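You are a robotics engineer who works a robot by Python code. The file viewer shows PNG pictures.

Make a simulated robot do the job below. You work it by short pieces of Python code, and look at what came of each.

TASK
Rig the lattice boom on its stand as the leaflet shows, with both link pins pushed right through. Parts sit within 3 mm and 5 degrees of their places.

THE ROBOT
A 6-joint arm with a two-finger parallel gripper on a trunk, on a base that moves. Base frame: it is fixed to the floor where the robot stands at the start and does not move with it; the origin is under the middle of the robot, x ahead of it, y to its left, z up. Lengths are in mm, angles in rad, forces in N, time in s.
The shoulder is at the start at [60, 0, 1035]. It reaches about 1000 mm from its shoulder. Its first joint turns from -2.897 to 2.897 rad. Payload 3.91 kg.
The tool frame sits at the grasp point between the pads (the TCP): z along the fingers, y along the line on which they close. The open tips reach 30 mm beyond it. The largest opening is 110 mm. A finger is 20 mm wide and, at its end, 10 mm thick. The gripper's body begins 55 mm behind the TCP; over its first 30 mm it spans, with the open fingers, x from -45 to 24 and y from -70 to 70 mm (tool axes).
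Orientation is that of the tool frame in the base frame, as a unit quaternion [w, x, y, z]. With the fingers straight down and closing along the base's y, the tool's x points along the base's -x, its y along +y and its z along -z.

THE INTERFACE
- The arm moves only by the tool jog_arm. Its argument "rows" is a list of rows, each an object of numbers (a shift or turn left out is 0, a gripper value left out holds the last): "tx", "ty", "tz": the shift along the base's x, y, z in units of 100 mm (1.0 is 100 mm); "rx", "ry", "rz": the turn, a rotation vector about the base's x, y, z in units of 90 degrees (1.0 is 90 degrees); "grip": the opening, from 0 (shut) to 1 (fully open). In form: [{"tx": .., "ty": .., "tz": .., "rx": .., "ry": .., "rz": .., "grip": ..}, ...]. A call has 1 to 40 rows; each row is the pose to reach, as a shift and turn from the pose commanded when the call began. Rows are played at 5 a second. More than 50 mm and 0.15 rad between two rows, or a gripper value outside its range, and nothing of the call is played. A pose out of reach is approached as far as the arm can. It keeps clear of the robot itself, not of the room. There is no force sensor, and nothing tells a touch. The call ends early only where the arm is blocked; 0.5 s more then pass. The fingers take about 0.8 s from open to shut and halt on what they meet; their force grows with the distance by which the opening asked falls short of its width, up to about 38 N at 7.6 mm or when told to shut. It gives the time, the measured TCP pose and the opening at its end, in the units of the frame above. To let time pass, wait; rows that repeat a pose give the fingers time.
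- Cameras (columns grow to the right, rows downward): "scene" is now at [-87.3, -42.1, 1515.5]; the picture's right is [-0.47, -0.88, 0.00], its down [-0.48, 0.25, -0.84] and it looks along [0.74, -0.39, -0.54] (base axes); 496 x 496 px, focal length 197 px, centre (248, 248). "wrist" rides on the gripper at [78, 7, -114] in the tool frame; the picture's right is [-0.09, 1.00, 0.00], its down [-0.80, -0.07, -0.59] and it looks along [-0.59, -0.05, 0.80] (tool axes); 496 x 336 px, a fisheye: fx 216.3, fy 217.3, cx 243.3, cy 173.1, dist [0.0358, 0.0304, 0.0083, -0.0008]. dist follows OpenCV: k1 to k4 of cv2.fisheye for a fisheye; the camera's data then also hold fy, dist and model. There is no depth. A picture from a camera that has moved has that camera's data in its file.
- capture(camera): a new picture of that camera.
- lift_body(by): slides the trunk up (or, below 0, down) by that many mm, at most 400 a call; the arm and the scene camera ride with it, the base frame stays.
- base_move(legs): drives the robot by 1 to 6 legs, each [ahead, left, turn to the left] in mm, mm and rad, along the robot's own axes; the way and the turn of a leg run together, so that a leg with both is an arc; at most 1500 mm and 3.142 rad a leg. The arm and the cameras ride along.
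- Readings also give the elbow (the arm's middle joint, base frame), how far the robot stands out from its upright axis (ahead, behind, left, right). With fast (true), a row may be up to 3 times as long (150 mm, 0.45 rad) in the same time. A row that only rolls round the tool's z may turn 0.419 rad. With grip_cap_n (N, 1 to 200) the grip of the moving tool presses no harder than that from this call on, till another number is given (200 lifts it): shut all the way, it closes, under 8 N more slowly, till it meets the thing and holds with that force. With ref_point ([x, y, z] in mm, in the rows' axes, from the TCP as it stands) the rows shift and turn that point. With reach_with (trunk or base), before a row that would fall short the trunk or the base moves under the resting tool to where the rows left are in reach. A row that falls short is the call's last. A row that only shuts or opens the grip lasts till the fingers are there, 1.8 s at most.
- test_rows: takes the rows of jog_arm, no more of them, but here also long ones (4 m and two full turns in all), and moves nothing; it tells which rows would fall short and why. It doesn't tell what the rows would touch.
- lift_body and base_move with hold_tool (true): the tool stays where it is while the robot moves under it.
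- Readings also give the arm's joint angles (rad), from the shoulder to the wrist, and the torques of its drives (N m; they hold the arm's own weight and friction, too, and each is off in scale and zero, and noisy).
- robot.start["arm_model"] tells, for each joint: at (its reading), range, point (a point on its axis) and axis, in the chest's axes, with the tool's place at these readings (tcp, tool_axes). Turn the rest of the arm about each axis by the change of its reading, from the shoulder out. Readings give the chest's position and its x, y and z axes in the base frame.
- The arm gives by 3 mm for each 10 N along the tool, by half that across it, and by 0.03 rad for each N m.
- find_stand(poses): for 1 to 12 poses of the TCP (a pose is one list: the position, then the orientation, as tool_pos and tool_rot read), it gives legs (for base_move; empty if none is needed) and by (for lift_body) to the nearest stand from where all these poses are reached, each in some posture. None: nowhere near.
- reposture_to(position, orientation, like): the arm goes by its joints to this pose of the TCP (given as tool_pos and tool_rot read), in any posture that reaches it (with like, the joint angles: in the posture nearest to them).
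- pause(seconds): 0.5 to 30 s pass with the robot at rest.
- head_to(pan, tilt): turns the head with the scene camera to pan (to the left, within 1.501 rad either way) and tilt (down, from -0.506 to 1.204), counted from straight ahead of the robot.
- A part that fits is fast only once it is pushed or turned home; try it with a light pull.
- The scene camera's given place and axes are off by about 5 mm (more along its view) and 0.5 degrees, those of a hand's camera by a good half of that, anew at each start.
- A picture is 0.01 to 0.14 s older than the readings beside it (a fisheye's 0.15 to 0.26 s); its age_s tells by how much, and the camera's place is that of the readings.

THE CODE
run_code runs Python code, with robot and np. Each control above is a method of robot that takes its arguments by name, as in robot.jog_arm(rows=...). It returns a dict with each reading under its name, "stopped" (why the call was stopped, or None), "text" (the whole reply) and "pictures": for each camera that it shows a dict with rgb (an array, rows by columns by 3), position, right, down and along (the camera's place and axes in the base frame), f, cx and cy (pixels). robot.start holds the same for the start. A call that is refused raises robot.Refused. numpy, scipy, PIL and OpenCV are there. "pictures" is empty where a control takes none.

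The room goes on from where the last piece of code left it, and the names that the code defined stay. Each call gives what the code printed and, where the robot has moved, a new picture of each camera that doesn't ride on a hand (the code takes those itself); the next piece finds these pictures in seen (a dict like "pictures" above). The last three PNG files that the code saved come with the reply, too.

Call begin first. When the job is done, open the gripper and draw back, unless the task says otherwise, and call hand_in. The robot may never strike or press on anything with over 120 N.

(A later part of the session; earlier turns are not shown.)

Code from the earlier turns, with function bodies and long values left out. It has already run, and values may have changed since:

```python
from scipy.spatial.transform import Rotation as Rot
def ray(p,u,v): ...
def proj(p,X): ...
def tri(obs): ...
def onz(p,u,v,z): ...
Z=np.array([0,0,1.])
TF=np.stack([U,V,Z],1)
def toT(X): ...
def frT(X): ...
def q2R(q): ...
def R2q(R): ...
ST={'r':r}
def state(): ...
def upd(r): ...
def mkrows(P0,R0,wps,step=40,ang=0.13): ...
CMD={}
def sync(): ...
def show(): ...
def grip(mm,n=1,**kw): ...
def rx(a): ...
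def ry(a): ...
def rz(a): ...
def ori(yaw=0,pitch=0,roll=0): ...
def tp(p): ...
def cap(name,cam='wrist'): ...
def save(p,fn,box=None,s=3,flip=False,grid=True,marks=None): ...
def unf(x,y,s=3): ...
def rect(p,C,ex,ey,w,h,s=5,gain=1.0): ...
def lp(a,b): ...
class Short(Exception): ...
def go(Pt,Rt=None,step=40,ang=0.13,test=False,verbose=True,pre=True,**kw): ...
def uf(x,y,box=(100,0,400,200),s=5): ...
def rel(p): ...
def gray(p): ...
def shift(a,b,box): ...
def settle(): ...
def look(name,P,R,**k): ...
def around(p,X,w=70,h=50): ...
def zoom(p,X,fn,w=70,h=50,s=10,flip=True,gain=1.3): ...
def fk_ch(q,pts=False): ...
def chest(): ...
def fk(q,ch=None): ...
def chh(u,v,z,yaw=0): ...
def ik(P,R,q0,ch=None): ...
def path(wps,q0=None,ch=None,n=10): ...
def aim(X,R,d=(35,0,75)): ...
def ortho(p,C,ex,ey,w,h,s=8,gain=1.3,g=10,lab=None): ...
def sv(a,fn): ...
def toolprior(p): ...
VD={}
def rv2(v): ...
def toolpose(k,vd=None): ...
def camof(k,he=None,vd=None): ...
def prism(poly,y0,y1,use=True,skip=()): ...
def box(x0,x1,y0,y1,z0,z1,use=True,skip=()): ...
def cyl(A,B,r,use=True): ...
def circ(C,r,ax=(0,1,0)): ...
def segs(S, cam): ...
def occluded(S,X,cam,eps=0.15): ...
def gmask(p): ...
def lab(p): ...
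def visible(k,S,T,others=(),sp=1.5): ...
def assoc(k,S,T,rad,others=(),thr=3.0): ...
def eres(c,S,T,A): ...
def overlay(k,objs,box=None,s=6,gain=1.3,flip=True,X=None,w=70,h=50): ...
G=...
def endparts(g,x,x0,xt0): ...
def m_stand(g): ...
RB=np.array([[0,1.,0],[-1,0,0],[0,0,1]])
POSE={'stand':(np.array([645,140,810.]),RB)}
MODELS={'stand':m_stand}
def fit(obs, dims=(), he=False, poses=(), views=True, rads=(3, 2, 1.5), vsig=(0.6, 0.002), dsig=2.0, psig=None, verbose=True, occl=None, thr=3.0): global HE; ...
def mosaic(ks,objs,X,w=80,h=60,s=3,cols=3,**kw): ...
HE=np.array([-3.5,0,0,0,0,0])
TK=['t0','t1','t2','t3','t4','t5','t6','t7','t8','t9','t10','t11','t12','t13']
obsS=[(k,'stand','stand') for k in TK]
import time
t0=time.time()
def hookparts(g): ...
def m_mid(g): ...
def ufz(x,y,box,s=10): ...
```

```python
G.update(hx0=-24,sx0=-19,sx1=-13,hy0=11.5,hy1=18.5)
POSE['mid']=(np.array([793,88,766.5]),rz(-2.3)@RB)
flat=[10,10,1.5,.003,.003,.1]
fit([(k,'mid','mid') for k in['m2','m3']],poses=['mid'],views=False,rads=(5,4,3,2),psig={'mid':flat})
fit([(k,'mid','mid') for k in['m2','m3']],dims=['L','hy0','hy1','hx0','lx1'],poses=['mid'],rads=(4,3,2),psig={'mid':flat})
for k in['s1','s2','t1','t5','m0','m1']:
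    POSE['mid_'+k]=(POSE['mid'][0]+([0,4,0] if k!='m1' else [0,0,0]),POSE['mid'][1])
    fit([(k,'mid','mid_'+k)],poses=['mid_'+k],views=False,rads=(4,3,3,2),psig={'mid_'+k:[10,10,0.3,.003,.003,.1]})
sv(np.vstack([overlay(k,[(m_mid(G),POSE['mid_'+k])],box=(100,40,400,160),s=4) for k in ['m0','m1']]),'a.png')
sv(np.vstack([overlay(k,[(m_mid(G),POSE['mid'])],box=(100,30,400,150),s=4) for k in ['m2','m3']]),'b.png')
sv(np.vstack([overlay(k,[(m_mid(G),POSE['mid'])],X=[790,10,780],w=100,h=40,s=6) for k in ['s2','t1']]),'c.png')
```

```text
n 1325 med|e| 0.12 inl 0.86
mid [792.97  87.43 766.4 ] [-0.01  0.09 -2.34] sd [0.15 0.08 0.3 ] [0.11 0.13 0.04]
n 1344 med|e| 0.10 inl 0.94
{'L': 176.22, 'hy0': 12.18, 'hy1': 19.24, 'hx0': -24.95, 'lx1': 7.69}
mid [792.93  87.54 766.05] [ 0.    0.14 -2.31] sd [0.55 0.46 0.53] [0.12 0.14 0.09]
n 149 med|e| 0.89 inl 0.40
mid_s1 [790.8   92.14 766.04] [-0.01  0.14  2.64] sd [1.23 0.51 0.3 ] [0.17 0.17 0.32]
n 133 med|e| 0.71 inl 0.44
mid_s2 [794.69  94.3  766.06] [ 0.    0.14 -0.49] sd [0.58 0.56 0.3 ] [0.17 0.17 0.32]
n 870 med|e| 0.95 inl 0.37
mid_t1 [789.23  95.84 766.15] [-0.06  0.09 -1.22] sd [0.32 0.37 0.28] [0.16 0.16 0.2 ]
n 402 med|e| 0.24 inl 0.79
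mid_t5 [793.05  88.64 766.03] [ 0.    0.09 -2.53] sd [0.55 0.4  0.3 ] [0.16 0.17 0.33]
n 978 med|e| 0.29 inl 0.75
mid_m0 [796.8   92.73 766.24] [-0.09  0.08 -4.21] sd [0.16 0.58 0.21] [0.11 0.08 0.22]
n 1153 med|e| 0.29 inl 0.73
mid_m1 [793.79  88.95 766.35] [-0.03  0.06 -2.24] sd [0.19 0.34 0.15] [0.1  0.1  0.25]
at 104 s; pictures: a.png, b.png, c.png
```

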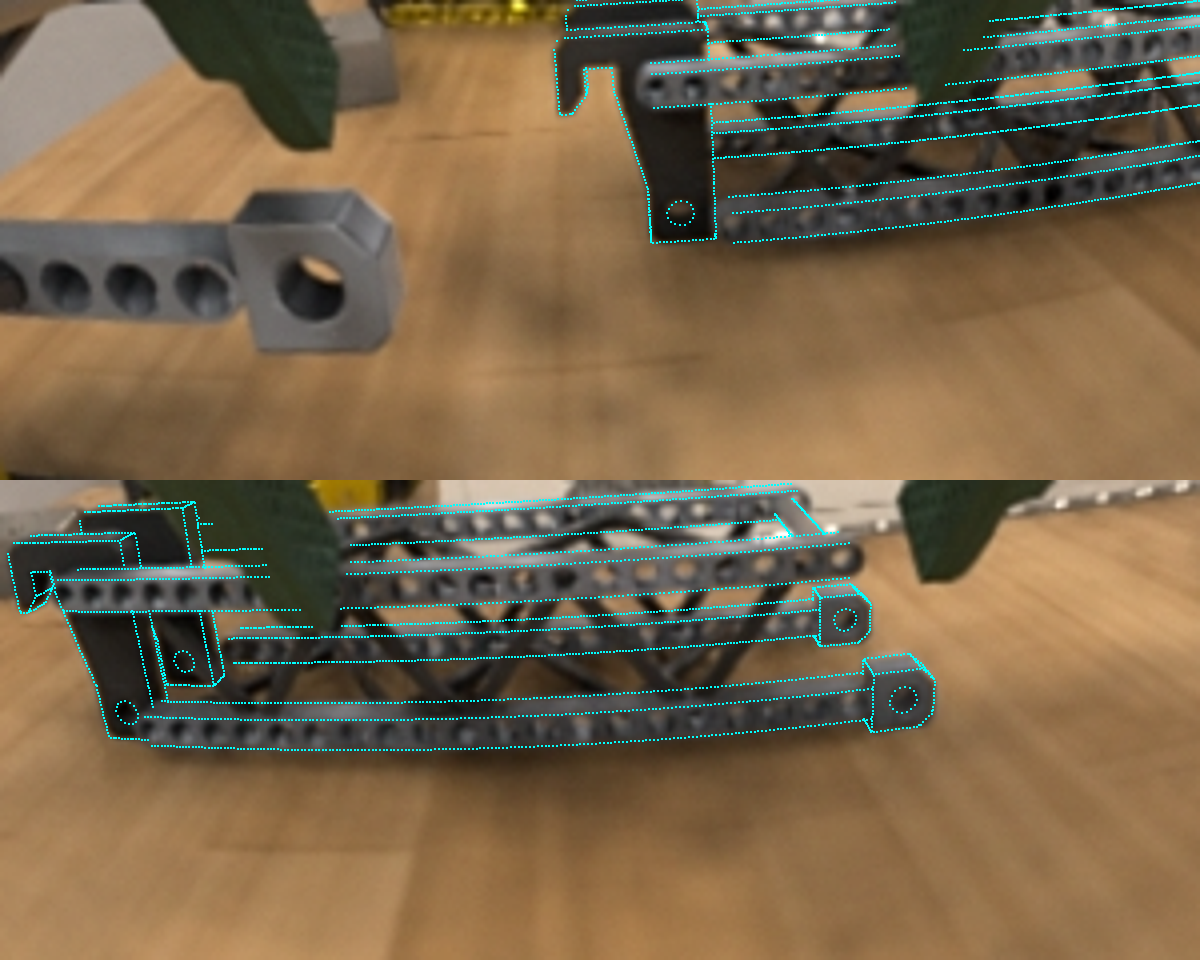

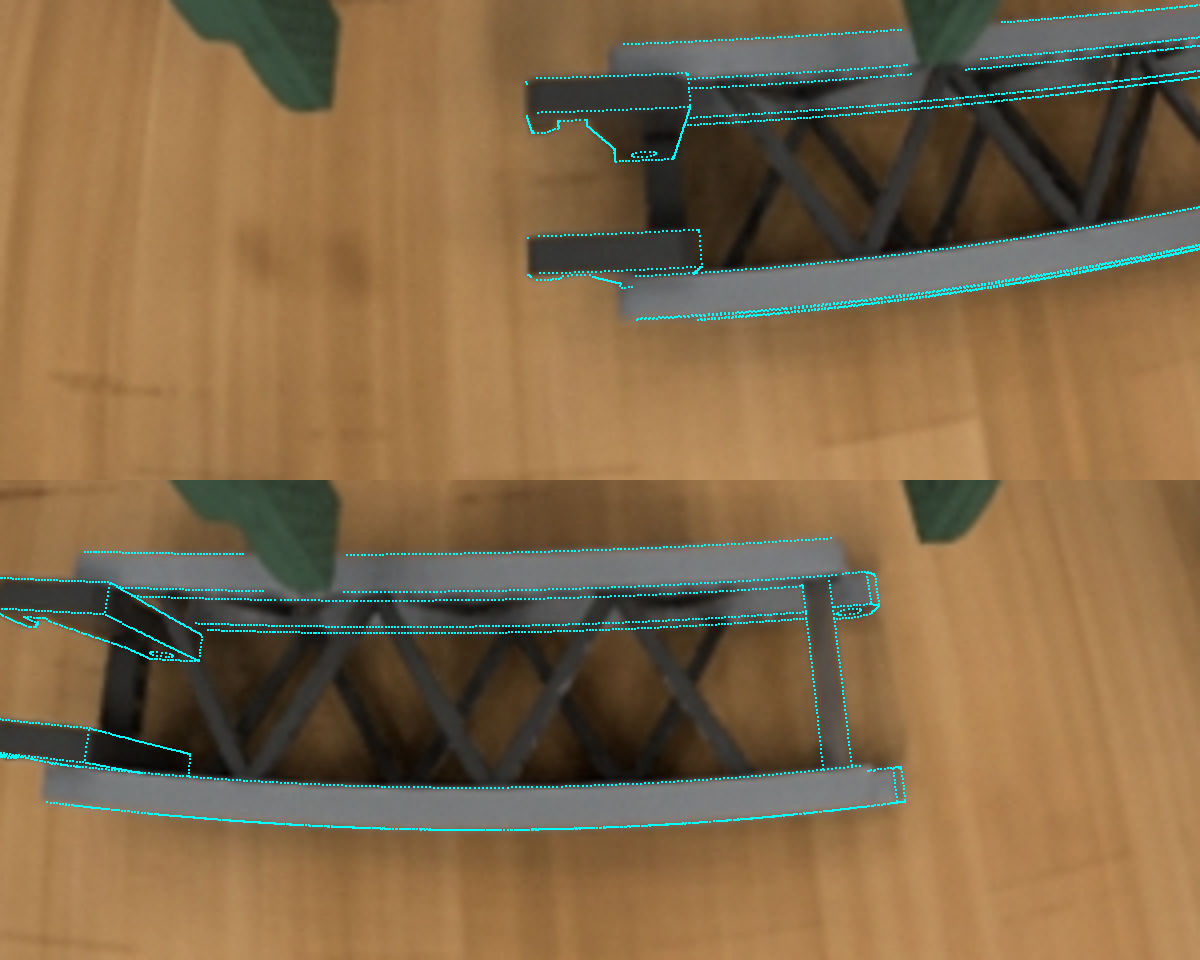

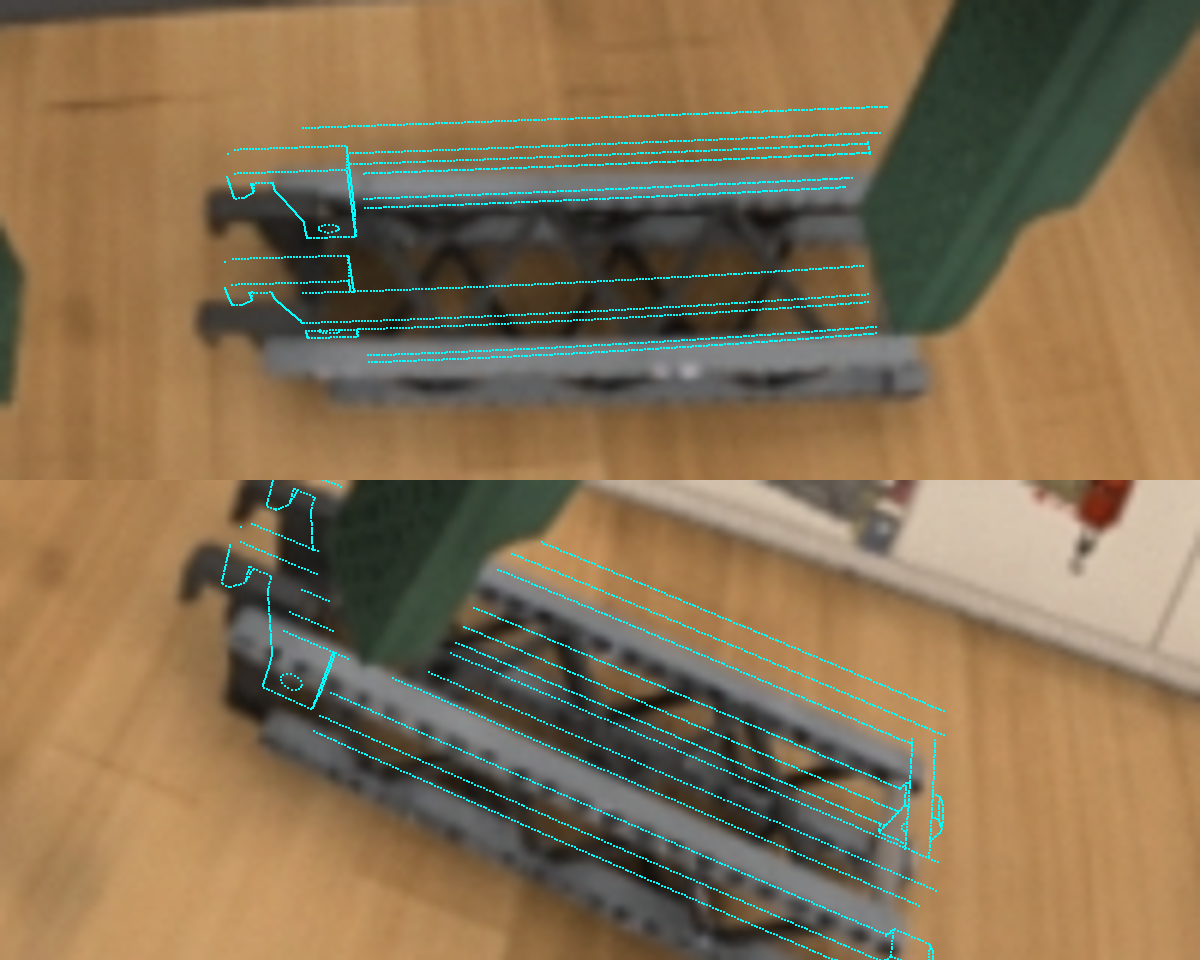

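```python
obsM=[('m0','mid','mid_m0'),('m1','mid','mid'),('m2','mid','mid'),('m3','mid','mid'),('t5','mid','mid')]+[(k,'stand','stand') for k in['m0','t5']]
fit(obsM,dims=['L','hy0','hy1','hx0','lx1','lx0','lz','sx0','sx1','sz','hz','tz','kz','kz1'],poses=['mid','mid_m0'],rads=(2,2,1.5),psig={'mid':flat,'mid_m0':flat})
print(VD['m0'],VD['m1'],VD['m2'],VD['m3'])
sv(ortho(camof('m0'),POSE['mid_m0'][0]+POSE['mid_m0'][1]@[-5,-19.2,18],POSE['mid_m0'][1][:,0],-Z,60,64,14,gain=2,g=5,lab=(-5,-18)),'a.png')
go([600,150,960],ori(0,20,-120))
go([680,100,960],ori(-90,0))
Pm,Rm=POSE['mid'];yawm=np.degrees(np.arctan2(Rm[1,0],Rm[0,0]));print(yawm)
gp=Pm+Rm@[48,0,29]
p=look('g0',gp+[0,0,70],ori(yawm,0))
sv(overlay('g0',[(m_mid(G),POSE['mid'])],box=(80,0,420,200),s=4),'b.png')
```

```text
n 4834 med|e| 0.16 inl 0.87
{'L': 176.34, 'hy0': 12.15, 'hy1': 19.23, 'hx0': -24.63, 'lx1': 7.01, 'lx0': -6.58, 'lz': -6.78, 'sx0': -19.5, 'sx1': -11.89, 'sz': 35.28, 'hz': 42.04, 'tz': 25.24, 'kz': 6.74, 'kz1': 29.74}
mid [793.08  88.35 766.  ] [-0.05  0.12 -2.32] sd [0.63 0.32 0.35] [0.1  0.1  0.08]
mid_m0 [794.87  93.78 765.88] [-0.04  0.   -3.82] sd [0.61 0.82 0.37] [0.12 0.11 0.29]
[-0.762  0.665 -0.806 -0.001 -0.     0.   ] [-0.426 -0.635 -0.416 -0.     0.001 -0.001] [ 0.111  0.555 -0.349  0.001 -0.    -0.   ] [ 0.101  0.448  0.362  0.001 -0.001  0.   ]
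t 105.9 TCP [598.8 148.9 959.6] err [-1.2 -1.1 -0.4] rerr [-0.001 -0.002 -0.001] w 110.0 q [-0.586, 0.192, 0.0, 1.812, -0.257, 0.862, -1.361]
Traceback (most recent call last):
  File "code32", line 7, in <module>
    go([680,100,960],ori(-90,0))
    ~~^^^^^^^^^^^^^^^^^^^^^^^^^^
  File "code12", line 13, in go
    if 'every row is in reach' not in t['text']: raise Short(t['text'])
                                                 ^^^^^^^^^^^^^^^^^^^^^^
Short: would fall short: row 11, 12, 13, 14, 15, 16, 17, 18, 19, 20, 21 (row 11: joint 6 at its end (1 is at the shoulder); short by 5.0 mm and 0.105 rad; another posture of the arm reaches the last pose; with reach_with the robot looks for a place from which the rows are in reach)
at 106 s; pictures: scene, a.png
```

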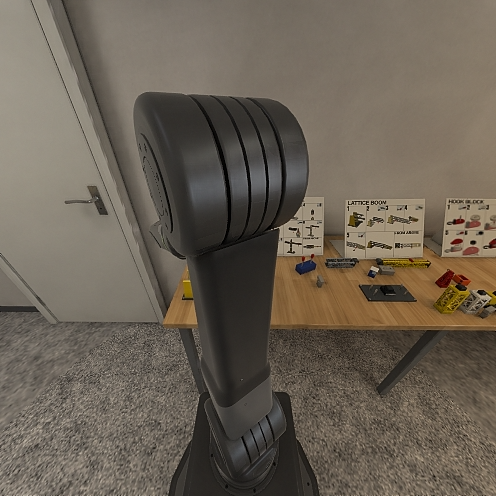

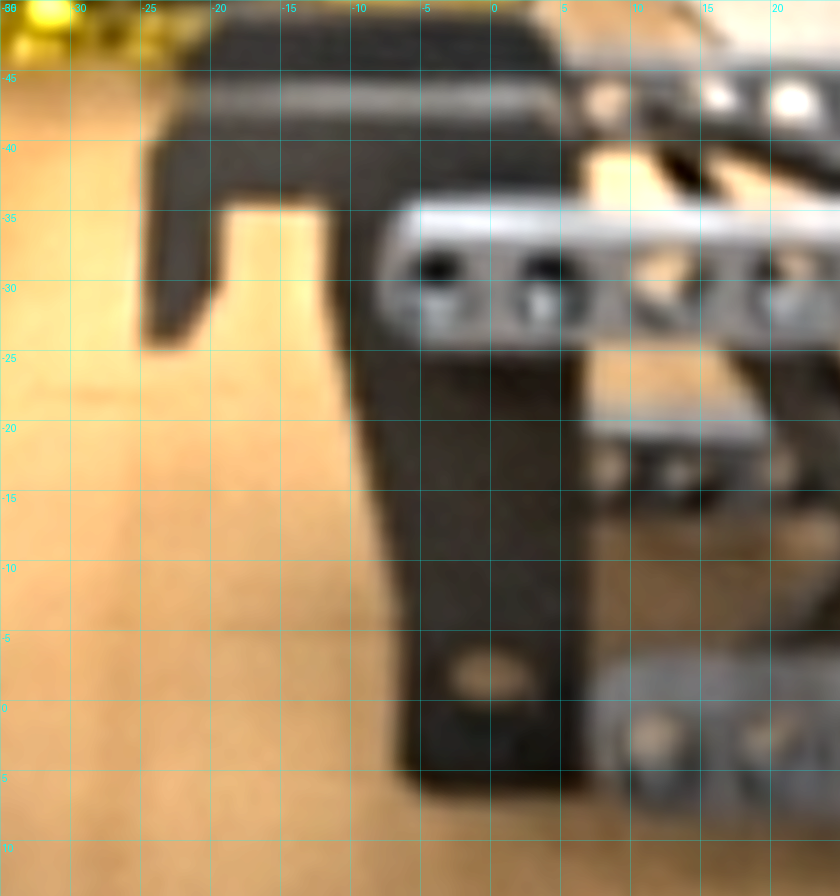

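```python
go([660,120,960],ori(10,0))
go([700,80,960],ori(-90,0))
Pm,Rm=POSE['mid'];yawm=np.degrees(np.arctan2(Rm[1,0],Rm[0,0]));print(yawm)
gp=Pm+Rm@[48,0,29]
p=look('g0',gp+[0,0,70],ori(yawm,0))
sv(overlay('g0',[(m_mid(G),POSE['mid'])],box=(80,0,420,200),s=4),'b.png')
```

```text
t 109.4 TCP [659.  117.9 959.6] err [-1.  -2.1 -0.4] rerr [0.002 0.001 0.001] w 110.0 q [-0.374, 0.421, 0.0, 1.436, 0.003, 1.285, 0.202]
t 113.2 TCP [698.3  80.1 960.1] err [-1.7  0.1  0.1] rerr [-0.001  0.006  0.003] w 110.0 q [-0.269, 0.489, 0.0, 1.34, 0.002, 1.314, 1.843]
-92.31647562331659
t 114.7 TCP [788.9  39.1 864.5] err [-2.3 -1.3 -0.5] rerr [ 0.002 -0.001 -0.   ] w 110.0 q [-0.159, 0.764, 0.0, 1.176, 0.002, 1.199, 1.777]
at 115 s; pictures: scene, b.png
```

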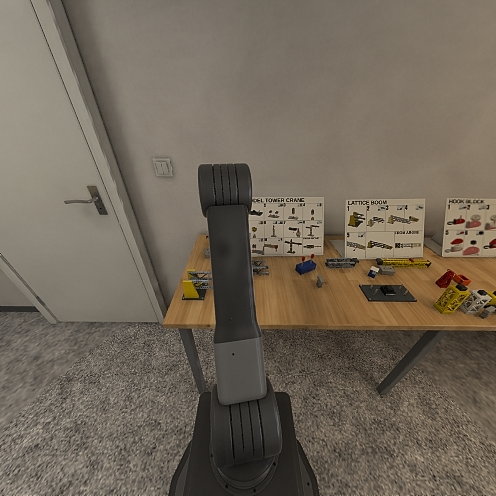

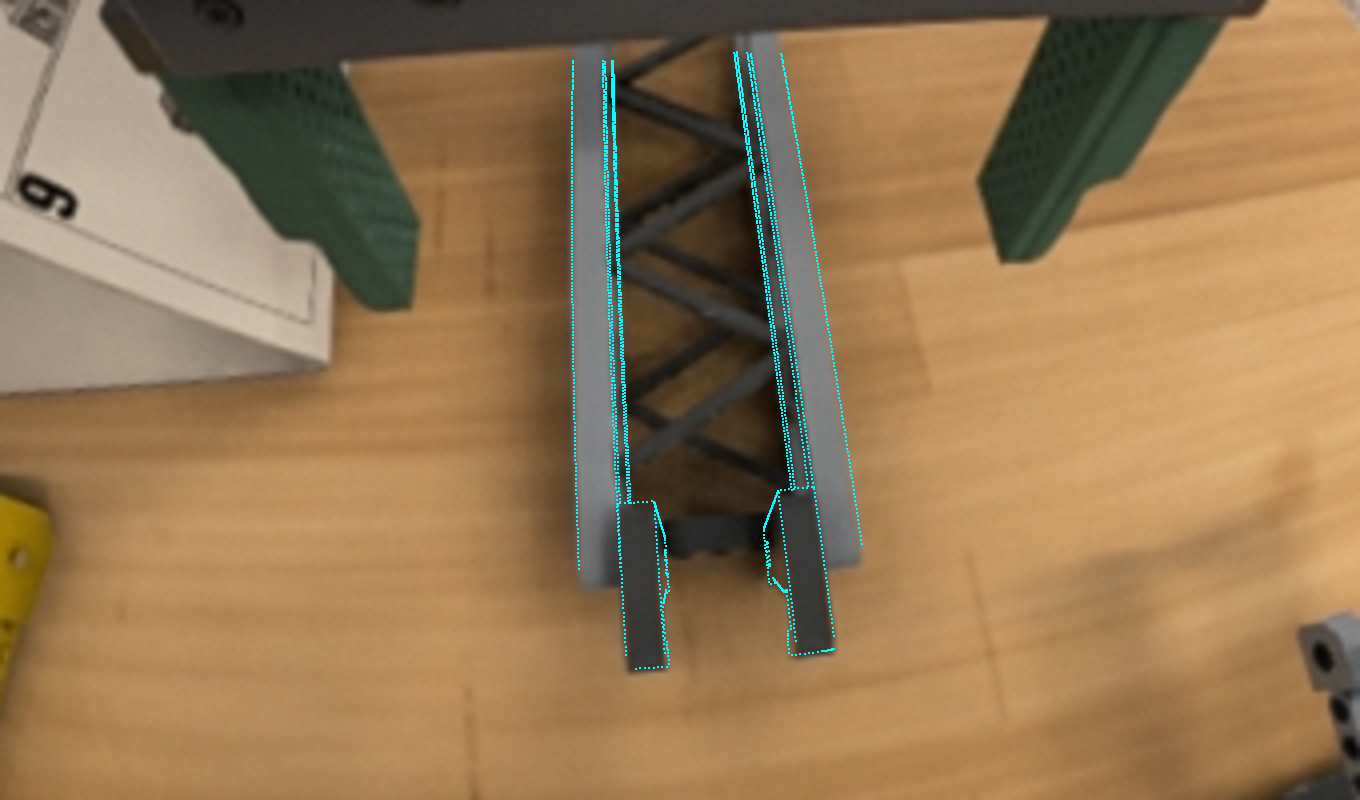

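```python
def cmdT(): return toT(CMD['P']),TF.T@CMD['R']
def rebias(k,a=1.0):
    # make my record of the commanded pose agree with the measured pose of view k
    P,R=toolpose(k);Pc,Rc=cmdT();CMD['P']=frT(Pc+a*(P-Pc))
fit([('g0','mid','mid')],rads=(2,1.5));print(VD['g0'],toolpose('g0')[0],cmdT()[0])
rebias('g0')
grip(80)
gp=Pm+Rm@[44,0,29]
go(gp+[0,0,45],ori(yawm,0))
p=look('g1',gp,ori(yawm,0),step=15)
fit([('g1','mid','mid')],rads=(2,1.5));print(VD['g1'],toolpose('g1')[0],gp)
sv(overlay('g1',[(m_mid(G),POSE['mid'])],box=(80,0,420,200),s=4),'b.png')
```

```text
n 290 med|e| 0.12 inl 0.94
[-0.082 -0.712  0.003 -0.     0.     0.   ] [789.767  38.851 864.623] [791.198  40.418 865.04 ]
t 115.9 TCP [789.1  39.5 865.1] err [-0.6  0.7  0.5] rerr [ 0.001  0.002 -0.   ] w 80.1 q [-0.161, 0.764, 0.0, 1.176, 0.002, 1.201, 1.777]
t 116.5 TCP [791.2  45.1 839.6] err [-0.1  0.7 -0.4] rerr [-0.002  0.001 -0.   ] w 80.1 q [-0.169, 0.798, 0.0, 1.194, 0.002, 1.15, 1.785]
t 117.4 TCP [790.7  45.2 796.2] err [-0.6  0.8  1.2] rerr [ 0.001  0.002 -0.   ] w 80.1 q [-0.169, 0.855, 0.0, 1.229, 0.002, 1.056, 1.785]
n 247 med|e| 0.20 inl 0.80
[ 0.467 -0.346 -0.61  -0.     0.     0.   ] [790.817  44.664 795.747] [791.36   44.415 795.037]
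at 118 s; pictures: scene, b.png
```

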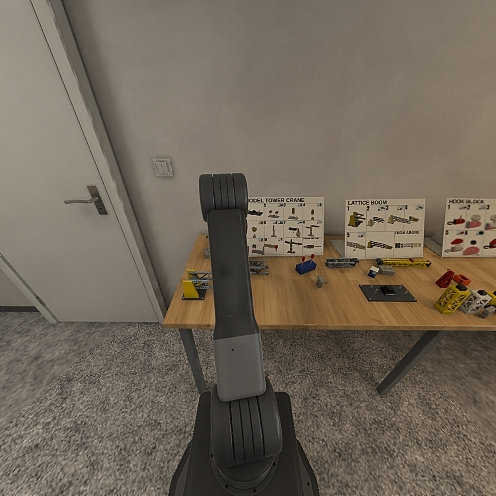

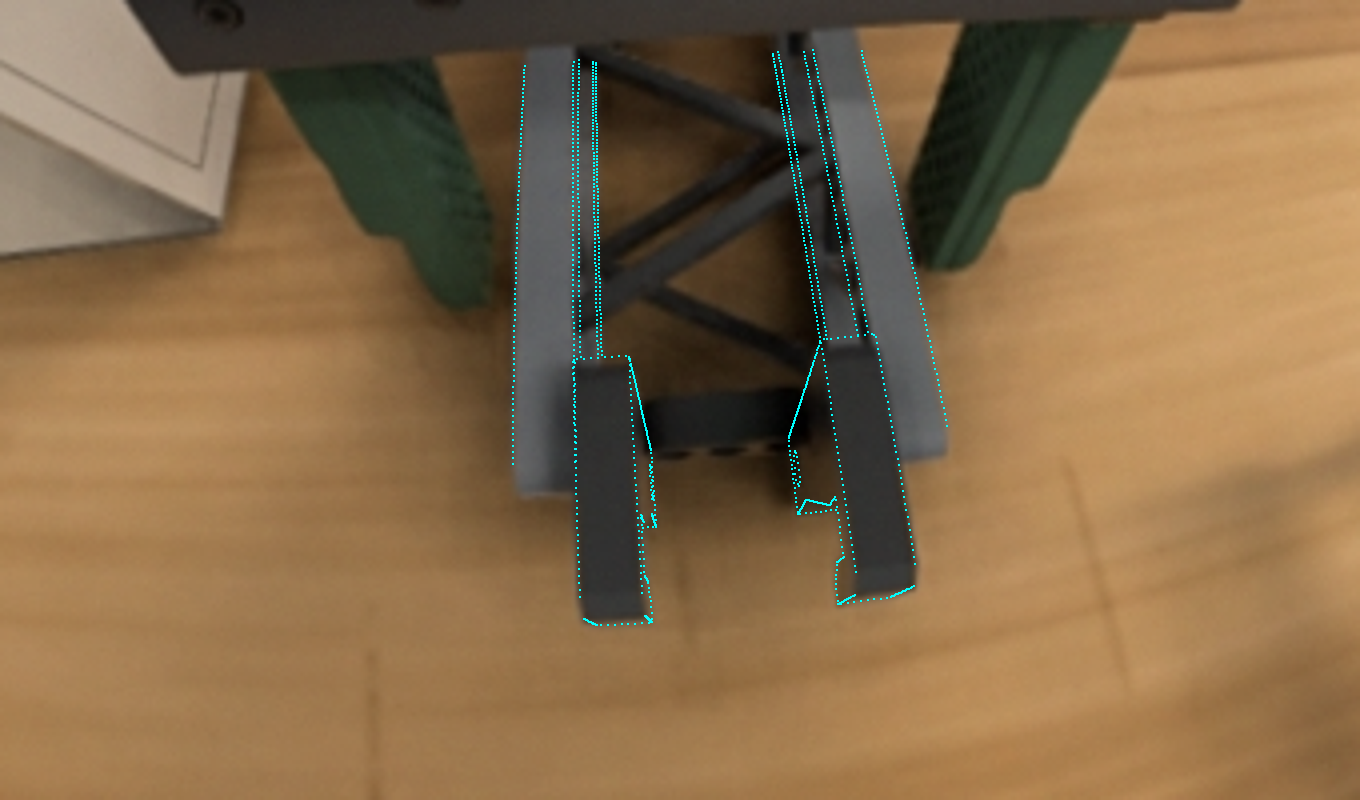

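```python
grip(62)
grip(0,grip_cap_n=25)
settle();cap('g2')
P,R=toolpose('g2');POSE['@mid']=(R.T@(Pm-P),R.T@Rm);print(POSE['@mid'])
p=look('g3',gp+[0,0,40],None,step=10)
p=look('g4',gp+[0,0,100],ori(-90))
def held(k,pn):
    P,R=toolpose(k);return P+R@POSE[pn][0],R@POSE[pn][1]
fit([(k,'mid','@mid') for k in['g3','g4']],poses=['@mid'],views=False,rads=(4,3,2,1.5),psig={'@mid':[2,2,2,.01,.01,.01]})
print(POSE['@mid'][1])
sv(overlay('g4',[(m_mid(G),held('g4','@mid'))],box=(80,0,420,200),s=4),'b.png')
```

```text
t 118.7 TCP [790.4  45.5 795.7] err [-1.   1.1  0.7] rerr [-0.002  0.001 -0.   ] w 62.0 q [-0.169, 0.857, 0.0, 1.229, 0.002, 1.056, 1.785]
t 119.7 TCP [790.9  45.  796. ] err [-0.4  0.6  1. ] rerr [-0.     0.003  0.001] w 55.3 q [-0.168, 0.857, 0.0, 1.225, 0.002, 1.061, 1.785]
(array([44.856,  0.974, 30.597]), array([[-1.   , -0.   ,  0.001],
       [-0.   ,  1.   , -0.002],
       [-0.001, -0.002, -1.   ]]))
t 121.5 TCP [790.6  45.3 835.8] err [-0.8  0.9  0.8] rerr [0.001 0.004 0.001] w 55.3 q [-0.169, 0.805, 0.0, 1.194, 0.002, 1.147, 1.785]
t 122.8 TCP [789.8  46.2 895.4] err [-1.6  1.8  0.4] rerr [ 0.001  0.002 -0.002] w 55.3 q [-0.169, 0.735, 0.0, 1.134, 0.002, 1.272, 1.747]
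n 503 med|e| 0.29 inl 0.79
@mid [44.27 -0.21 29.3 ] [ -0.28 179.91  -0.16] sd [0.18 0.13 0.25] [0.23 0.32 0.13]
[[-1.    -0.003  0.002]
 [-0.003  1.    -0.002]
 [-0.002 -0.002 -1.   ]]
at 123 s; pictures: scene, b.png
```

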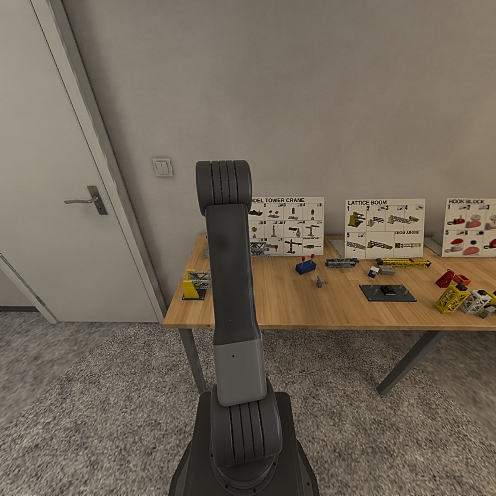

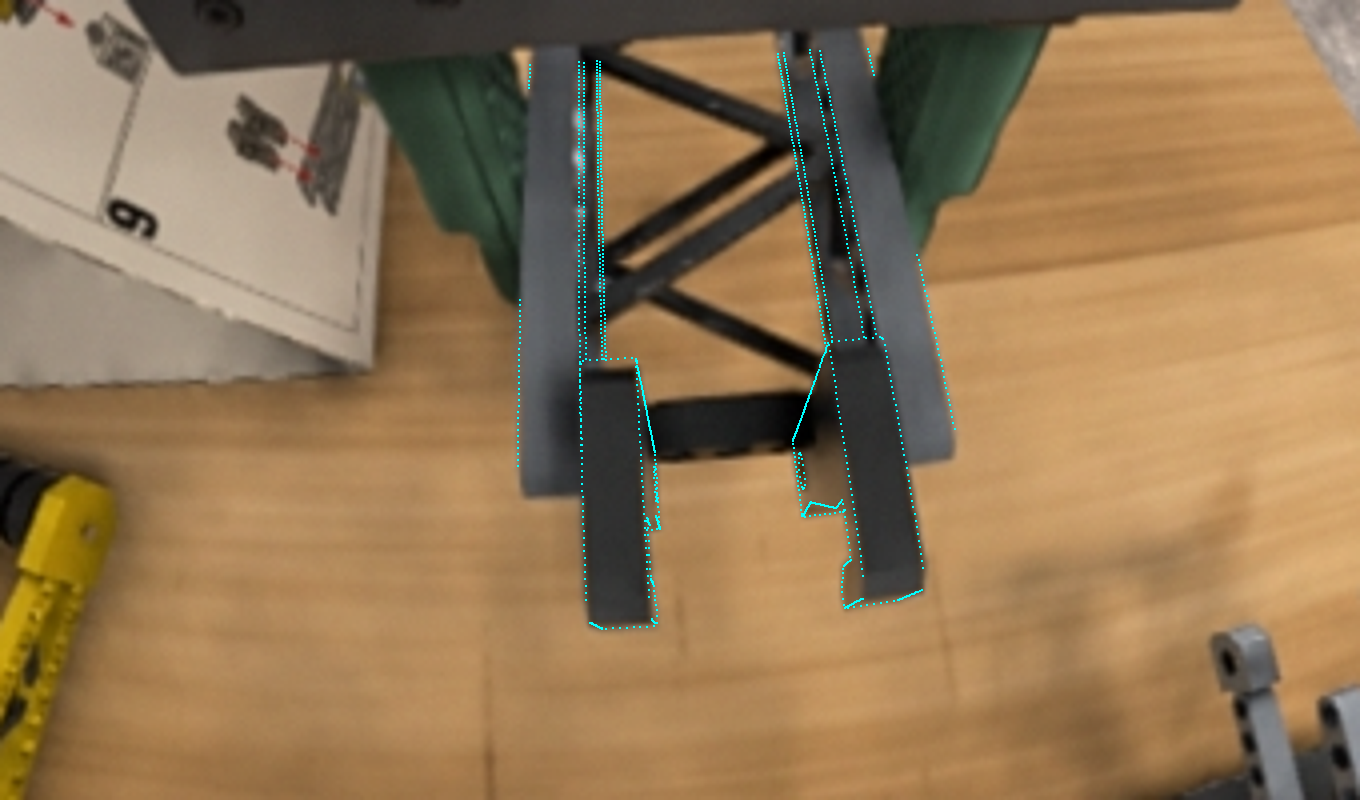

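```python
G.update(xt=-12.,xt0=-8.)
def endparts(g,x,x0,xt0):
    S=[]
    for s in(1,-1):
        y0,y1=s*g['yi'],s*g['yo'];e=g['e'];eh=g['eh']
        S+=[box(x0,x-g['el'],y0,y1,-g['hc'],g['hc'],skip=(1,3)),box(xt0,x+g['xt']-g['hc'],y0,y1,g['H']-g['hc'],g['H']+g['hc'],skip=(1,3)),
            prism([(x-g['el'],-eh),(x+e-g['ec'],-eh),(x+e,-eh+g['ec']),(x+e,eh-g['ec']),(x+e-g['ec'],eh),(x-g['el'],eh)],y0,y1),circ((x,y0,0),g['rh']),circ((x,y1,0),g['rh']),
            cyl((x+g['xt']-g['hc'],y0,g['H']),(x+g['xt']-g['hc'],y1,g['H']),g['hc']-.25)]
    S.append(cyl((x+g['xb'],-g['yi'],g['zb']),(x+g['xb'],g['yi'],g['zb']),g['rb']))
    return S
G['ec']=3.;G['hcf']=2.
def hookparts(g):
    S=[]
    for s in(1,-1):
        y0,y1=s*g['hy0'],s*g['hy1'];c=g['hcf']
        S+=[prism([(g['lx0'],g['lz']),(g['lx1'],g['lz']),(g['lx1'],g['kz']),(g['lx0'],g['kz'])],y0,y1,skip=(2,)),
            prism([(g['lx0'],g['kz']-.3),(g['lx1'],g['kz']-.3),(g['lx1'],g['kz1']),(g['sx1'],g['kz1'])],y0,y1,skip=(0,2)),
            box(g['sx1'],g['lx1'],y0,y1,g['kz1']-.3,g['sz']+.3,skip=(0,2)),
            prism([(g['hx0'],g['sz']),(g['lx1'],g['sz']),(g['lx1'],g['hz']-c),(g['lx1']-c,g['hz']),(g['hx0']+c,g['hz']),(g['hx0'],g['hz']-c)],y0,y1,skip=(0,)),
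            box(g['sx0'],g['sx1'],y0,y1,g['sz'],g['sz']+2,skip=(1,2,3)),
            prism([(g['hx0'],g['tz']),(g['hx0']+2.5,g['tz']),(g['sx0'],g['tz']+4),(g['sx0'],g['sz']+.3),(g['hx0'],g['sz']+.3)],y0,y1,skip=(3,)),
            circ((0,y0,0),g['rh']),circ((0,y1,0),g['rh'])]
    return S
def m_mid(g):
    S=hookparts(g)+endparts(g,g['L'],g['xl0']+g['hc'],g['xt0']+g['hc'])
    for s in(1,-1):
        S+=[cyl((g['xt0']+g['hc'],s*g['yi'],g['H']),(g['xt0']+g['hc'],s*g['yo'],g['H']),g['hc']-.25),cyl((g['xl0']+g['hc'],s*g['yi'],0),(g['xl0']+g['hc'],s*g['yo'],0),g['hc']-.25)]
    return S
MODELS['mid']=m_mid
fit(obsS+[o for o in obsM if o[1]=='mid']+[('m0','stand','stand'),('g0','mid','mid'),('g1','mid','mid'),('g3','mid','@mid'),('g4','mid','@mid')],
    dims=['xt','xt0','xl0','ec','hcf','L','hy0','hy1','hx0','lx1','lx0','lz','sx0','sx1','sz','hz','tz','H','xb','zb','yi','yo','hc','rb','e','eh','el','rh'],
    he=True,poses=['stand','mid','mid_m0','@mid'],rads=(2,1.5,1.5),psig={'mid':flat,'mid_m0':flat,'@mid':[2,2,2,.01,.01,.01]})
def tool_for(Pw,Rw,pn):
    R=Rw@POSE[pn][1].T;return Pw-R@POSE[pn][0],R
Ps,Rs=POSE['stand']
P,R=tool_for(Ps+Rs@[0,0,30],Rs,'@mid');print(P,R)
go([P[0],P[1]-20,895],R)
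p=look('h0',P,R,step=15)
def relpose(k,pn,base):
    Ph,Rh=held(k,pn);Pb,Rb=POSE[base];return Rb.T@(Ph-Pb),Rot.from_matrix(Rb.T@Rh).as_rotvec(degrees=True)
fit([('h0','stand','stand'),('h0','mid','@mid')],rads=(3,2,1.5));print(VD['h0'],relpose('h0','@mid','stand'))
sv(overlay('h0',[(m_mid(G),held('h0','@mid')),(m_stand(G),POSE['stand'])],box=(150,0,330,120),s=8),'b.png')
```

```text
n 15154 med|e| 0.15 inl 0.89
{'xt': -8.8, 'xt0': -8.15, 'xl0': 7.39, 'ec': 3.48, 'hcf': 2.78, 'L': 176.35, 'hy0': 12.12, 'hy1': 19.39, 'hx0': -24.73, 'lx1': 6.99, 'lx0': -6.58, 'lz': -6.74, 'sx0': -19.3, 'sx1': -12.0, 'sz': 35.36, 'hz': 41.88, 'tz': 25.29, 'H': 32.11, 'xb': -16.0, 'zb': 32.02, 'yi': 19.94, 'yo': 28.12, 'hc': 3.61, 'rb': 2.9, 'e': 6.96, 'eh': 6.89, 'el': 6.78, 'rh': 3.12}
HE [-2.737 -0.113 -2.61 ] [ 1.528 -5.831 -3.984] sd [0.216 0.229 0.38 ] [0.83  0.841 1.464]
stand [650.56 140.26 812.51] [-0.03 -0.05  0.35] sd [0.18 0.18 0.36] [0.05 0.06 0.09]
mid [793.06  88.6  766.43] [-0.06  0.11 -2.32] sd [0.51 0.28 0.42] [0.1  0.09 0.1 ]
mid_m0 [795.25  93.68 766.17] [-0.04 -0.03 -3.92] sd [0.55 0.82 0.51] [0.12 0.12 0.29]
@mid [44.34 -0.17 29.1 ] [ -0.18 179.85  -0.06] sd [0.47 0.2  0.44] [0.21 0.33 0.14]
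[651.054  95.88  871.52 ] [[-0.008  1.     0.   ]
 [ 1.     0.008  0.002]
 [ 0.002  0.    -1.   ]]
t 124.6 TCP [652.2  76.3 896.7] err [1.1 0.4 1.7] rerr [-0.001 -0.003 -0.003] w 55.3 q [-0.295, 0.461, 0.0, 1.583, 0.0, 1.094, 1.866]
t 125.8 TCP [651.   97.7 870.6] err [-0.   1.8 -0.9] rerr [-0.001 -0.003 -0.003] w 55.3 q [-0.337, 0.503, 0.0, 1.604, 0.0, 1.031, 1.908]
n 433 med|e| 0.18 inl 0.89
[-0.019  0.467  0.081  0.001  0.     0.   ] (array([-0.829, -0.503, 29.863]), array([ 0.086, -0.062, -0.172]))
at 126 s; pictures: scene, b.png
```

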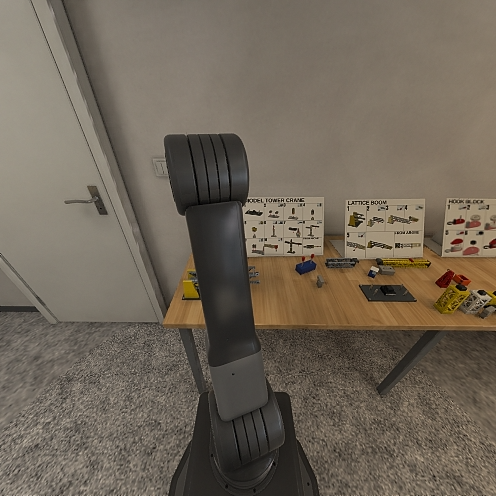

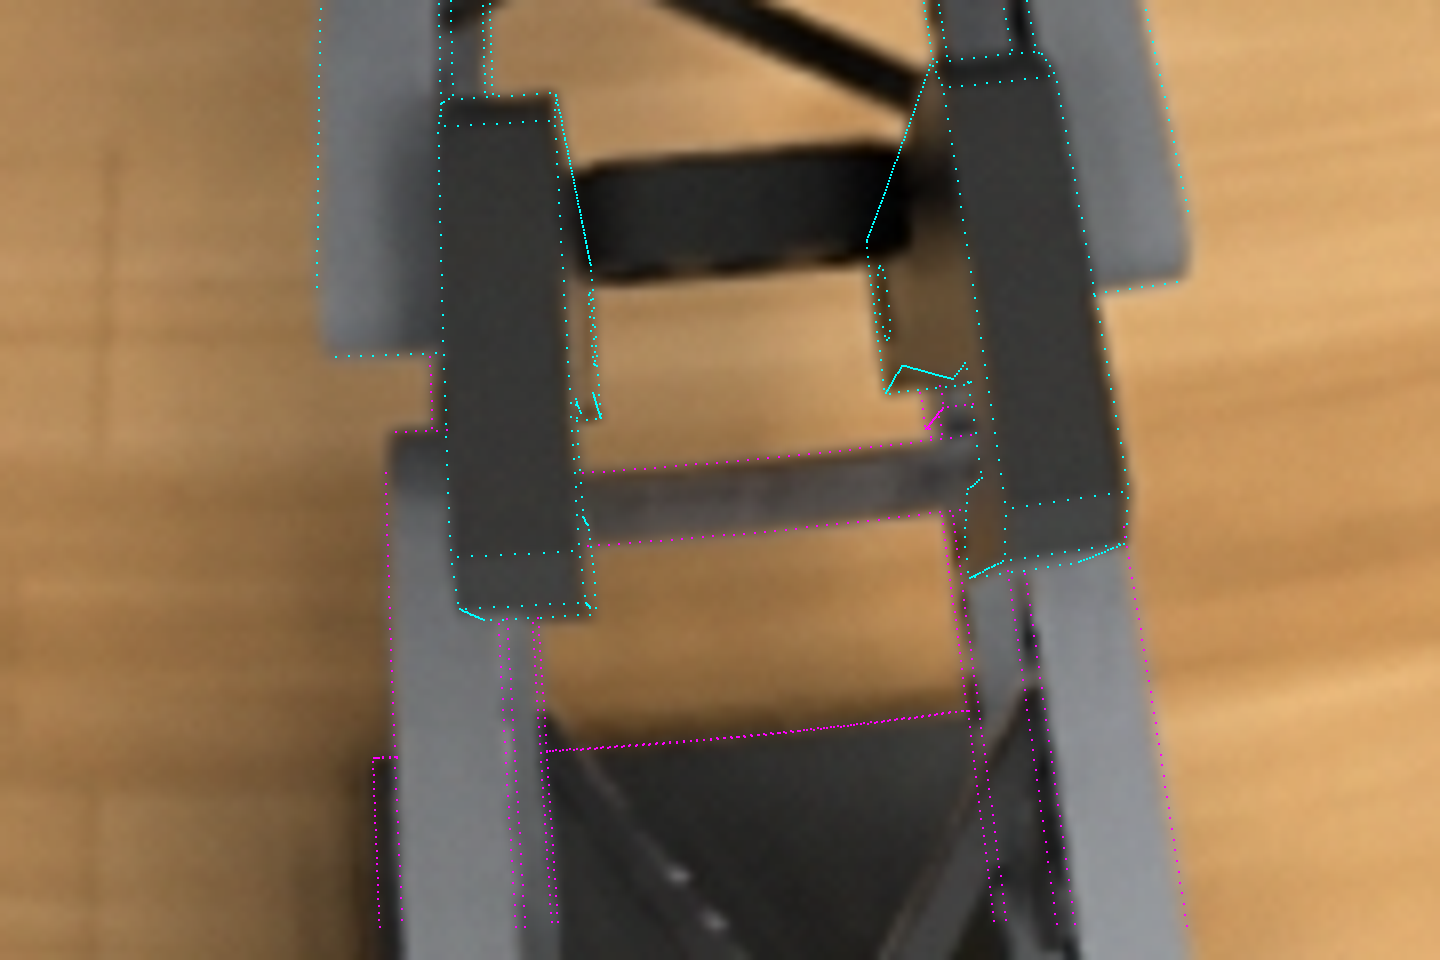

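```python
CNT=[0]
def meas(m,pn,base,bm,extra=(),rads=(2.5,1.5),vsig=(0.8,0.002),slip=False):
    CNT[0]+=1;k='v%d'%CNT[0];settle();cap(k)
    obs=[(k,bm,base),(k,m,pn)]+[(k,a,b) for a,b in extra]
    fit(obs,rads=rads,vsig=vsig,verbose=False)
    if slip:
        POSE['@tmp']=POSE[pn];fit([(k,m,'@tmp')],poses=['@tmp'],views=False,rads=(2,1.5),verbose=False,psig={'@tmp':[1,1,1,.02,.02,.02]},occl=[(k,bm,base)])
        print('  slip',(POSE[pn][1].T@(POSE['@tmp'][0]-POSE[pn][0])).round(2),Rot.from_matrix(POSE[pn][1].T@POSE['@tmp'][1]).as_rotvec(degrees=True).round(2))
    t,r=relpose(k,pn,base);print(k,'rel',t.round(2),r.round(2),'vd',VD[k][:3].round(2),'tq',ST['r']['joint torques']);return k,t,r
def nudge(d,base=None,rot=None,step=5,about=None):
    P,R=cmdT();Rb=np.eye(3) if base is None else POSE[base][1]
    dR=np.eye(3) if rot is None else Rb@rv2(np.radians(rot))@Rb.T
    c=P if about is None else about
    return go(c+dR@(P-c)+Rb@np.array(d,float),dR@R,step=step,verbose=False,pre=False)
nudge([0.9,0.5,-8],'stand');k,t,r=meas('mid','@mid','stand','stand')
nudge([0.1-t[0],-t[1],17-t[2]],'stand');k,t,r=meas('mid','@mid','stand','stand',slip=True)
sv(overlay(k,[(m_mid(G),held(k,'@mid')),(m_stand(G),POSE['stand'])],box=(150,0,330,120),s=8),'b.png')
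```

```text
v1 rel [-0.37  0.05 21.94] [ 0.11 -0.05 -0.18] vd [0.52 0.56 0.75] tq [-0.06, -15.63, -0.9, -7.61, -0.61, 0.49, -0.16]
  slip [0.04 0.01 0.03] [ 0.   -0.01  0.04]
v2 rel [ 0.63 -0.22 17.42] [ 0.11 -0.11 -0.16] vd [ 0.29  0.13 -0.01] tq [-0.21, -16.06, -0.88, -7.52, -0.67, 0.52, -0.12]
at 129 s; pictures: scene, b.png
```

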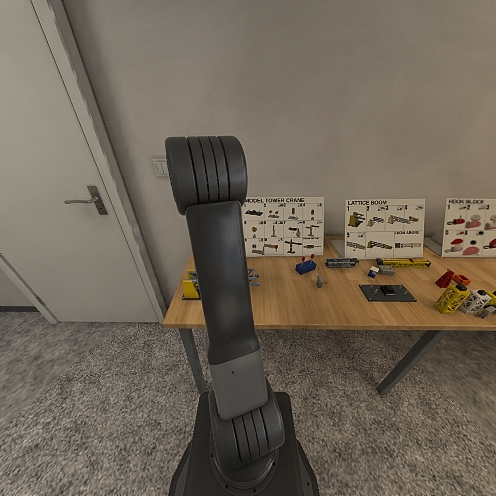

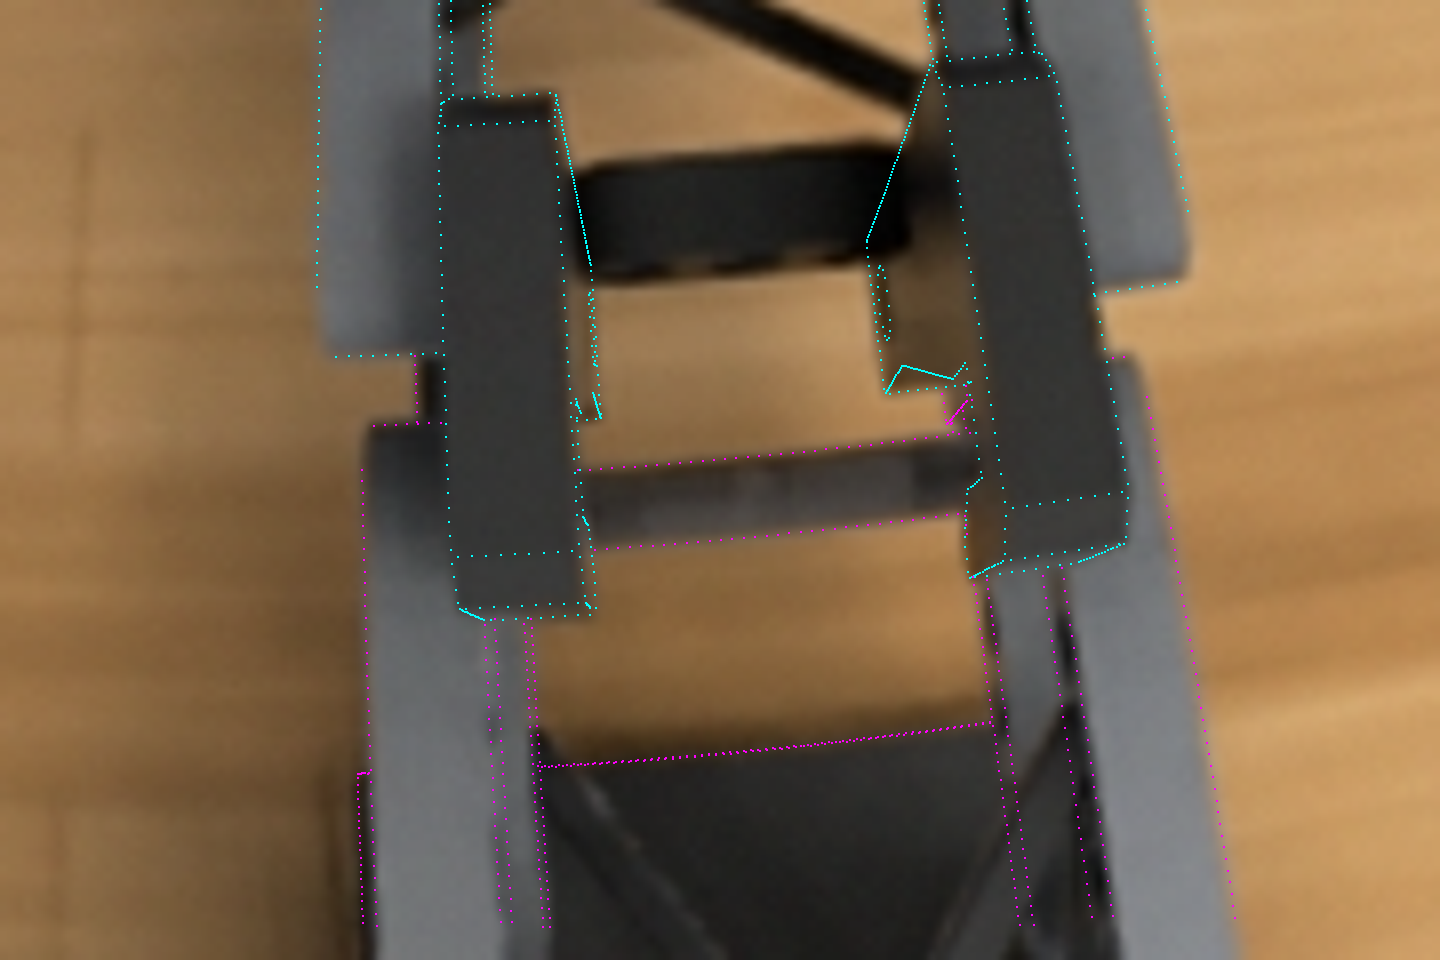

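```python
nudge([-0.4,0.2,-3],'stand');k,t,r=meas('mid','@mid','stand','stand',slip=True)
for i in range(2):
    z0=t[2]
    nudge([0.5*(0.1-t[0]),-0.5*t[1],-3],'stand');k,t,r=meas('mid','@mid','stand','stand',slip=True)
    if z0-t[2]<1.8: print('blocked?');break
sv(overlay(k,[(m_mid(G),held(k,'@mid')),(m_stand(G),POSE['stand'])],box=(150,0,330,120),s=8),'b.png')
```

```text
slip [0.   0.   0.08] [-0.03 -0.02  0.03]
v3 rel [ 0.2  -0.42 14.47] [ 0.14 -0.06 -0.15] vd [-0.16  0.53  0.6 ] tq [0.07, -15.77, -0.88, -7.92, -0.61, 0.45, -0.15]
  slip [0.01 0.04 0.08] [ 0.02 -0.1  -0.  ]
v4 rel [-0.11  0.37 11.49] [ 0.1  -0.07 -0.14] vd [ 0.46 -0.08  0.8 ] tq [0.13, -16.23, -0.69, -7.18, -0.61, 0.45, -0.15]
  slip [-0.    0.05  0.15] [ 0.02 -0.15  0.03]
v5 rel [0.52 0.19 8.91] [ 0.09 -0.07 -0.13] vd [-0.03  1.24  0.44] tq [0.04, -16.12, -0.73, -7.1, -0.6, 0.46, -0.1]
at 132 s; pictures: scene, b.png
```

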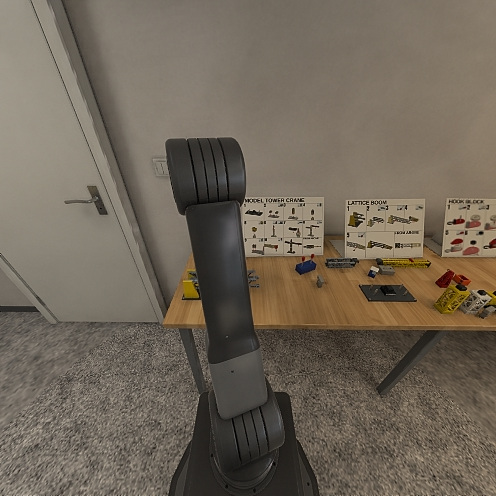

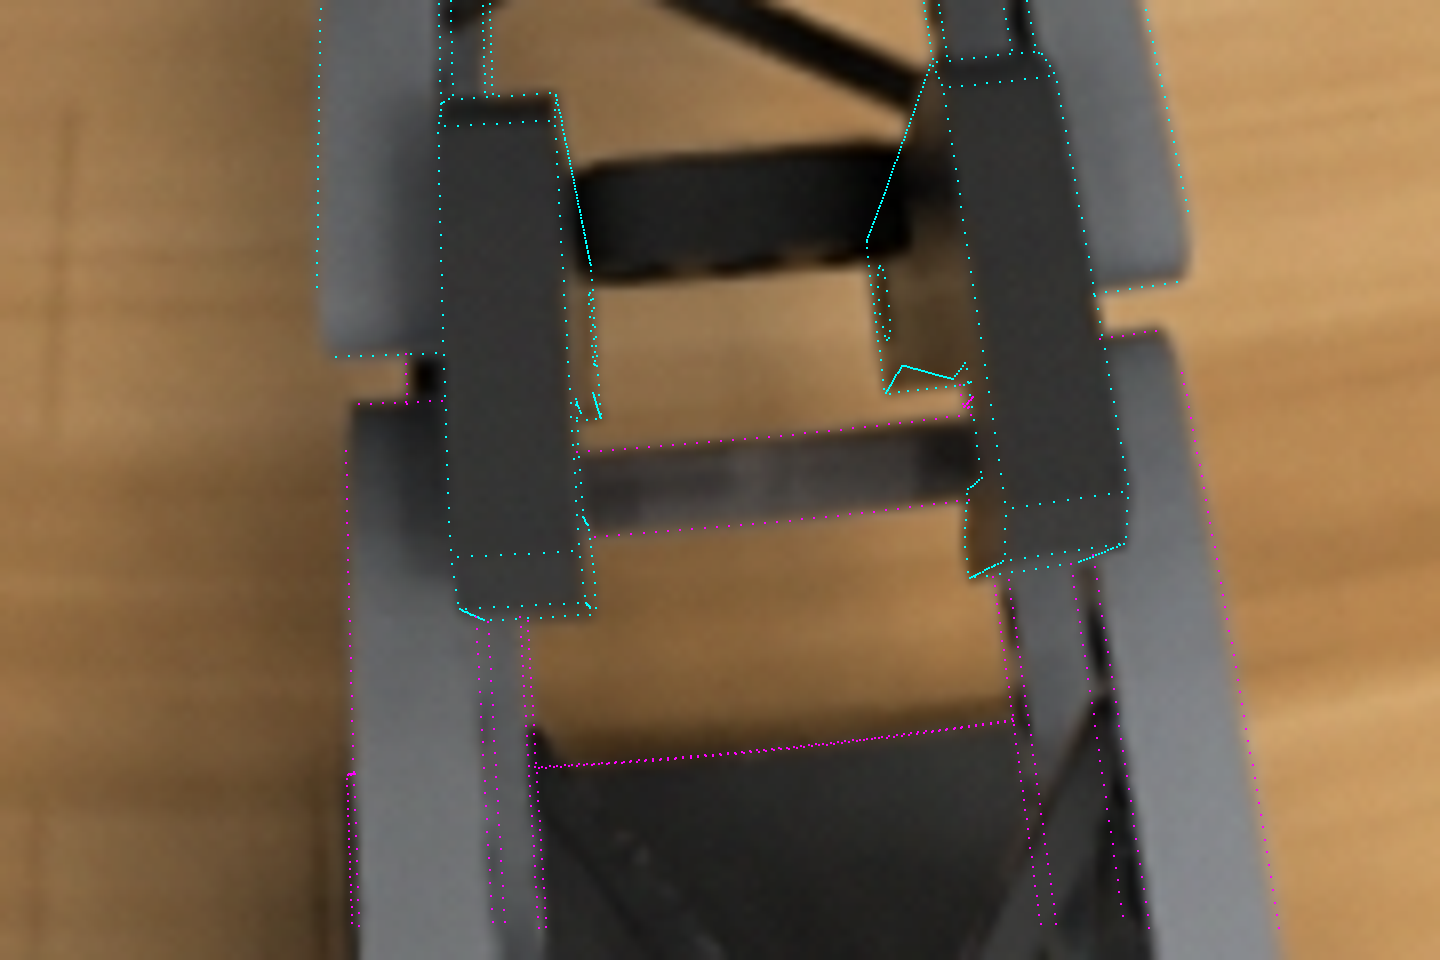

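```python
for i in range(4):
    z0=t[2];dz=min(3,z0+0.2)
    if z0<0.5: break
    nudge([0.5*(0.1-t[0]),-0.5*t[1],-dz],'stand');k,t,r=meas('mid','@mid','stand','stand',slip=True)
    if z0-t[2]<0.55*dz: print('blocked?');break
sv(overlay(k,[(m_mid(G),held(k,'@mid')),(m_stand(G),POSE['stand'])],box=(150,0,330,120),s=8),'b.png');show()
```

```text
slip [0.08 0.08 0.15] [ 0.05 -0.3   0.04]
v6 rel [-0.12  0.06  5.87] [ 0.15 -0.1  -0.16] vd [0.17 0.21 0.13] tq [-0.36, -15.83, -0.81, -7.1, -0.57, 0.48, -0.14]
  slip [-0.38  0.09  0.21] [ 0.08  0.33 -0.06]
v7 rel [-0.09 -0.2   2.83] [ 0.1  -0.09 -0.18] vd [0.54 0.11 0.45] tq [-0.55, -15.95, -0.86, -6.88, -0.41, 0.42, -0.12]
  slip [-0.07  0.04  0.13] [ 0.01  0.07 -0.02]
v8 rel [-0.07  0.2  -0.04] [ 0.05 -0.12 -0.24] vd [ 1.17  0.78 -0.19] tq [-0.66, -16.33, -1.13, -6.92, -0.38, 0.39, -0.14]
t 135.0 TCP [650.5  96.7 842.1] err [-1.2  1.9  1.5] rerr [-0.001 -0.003 -0.003] w 55.3 q [-0.335, 0.552, 0.0, 1.634, -0.002, 0.955, 1.906]
at 135 s; pictures: scene, b.png
```

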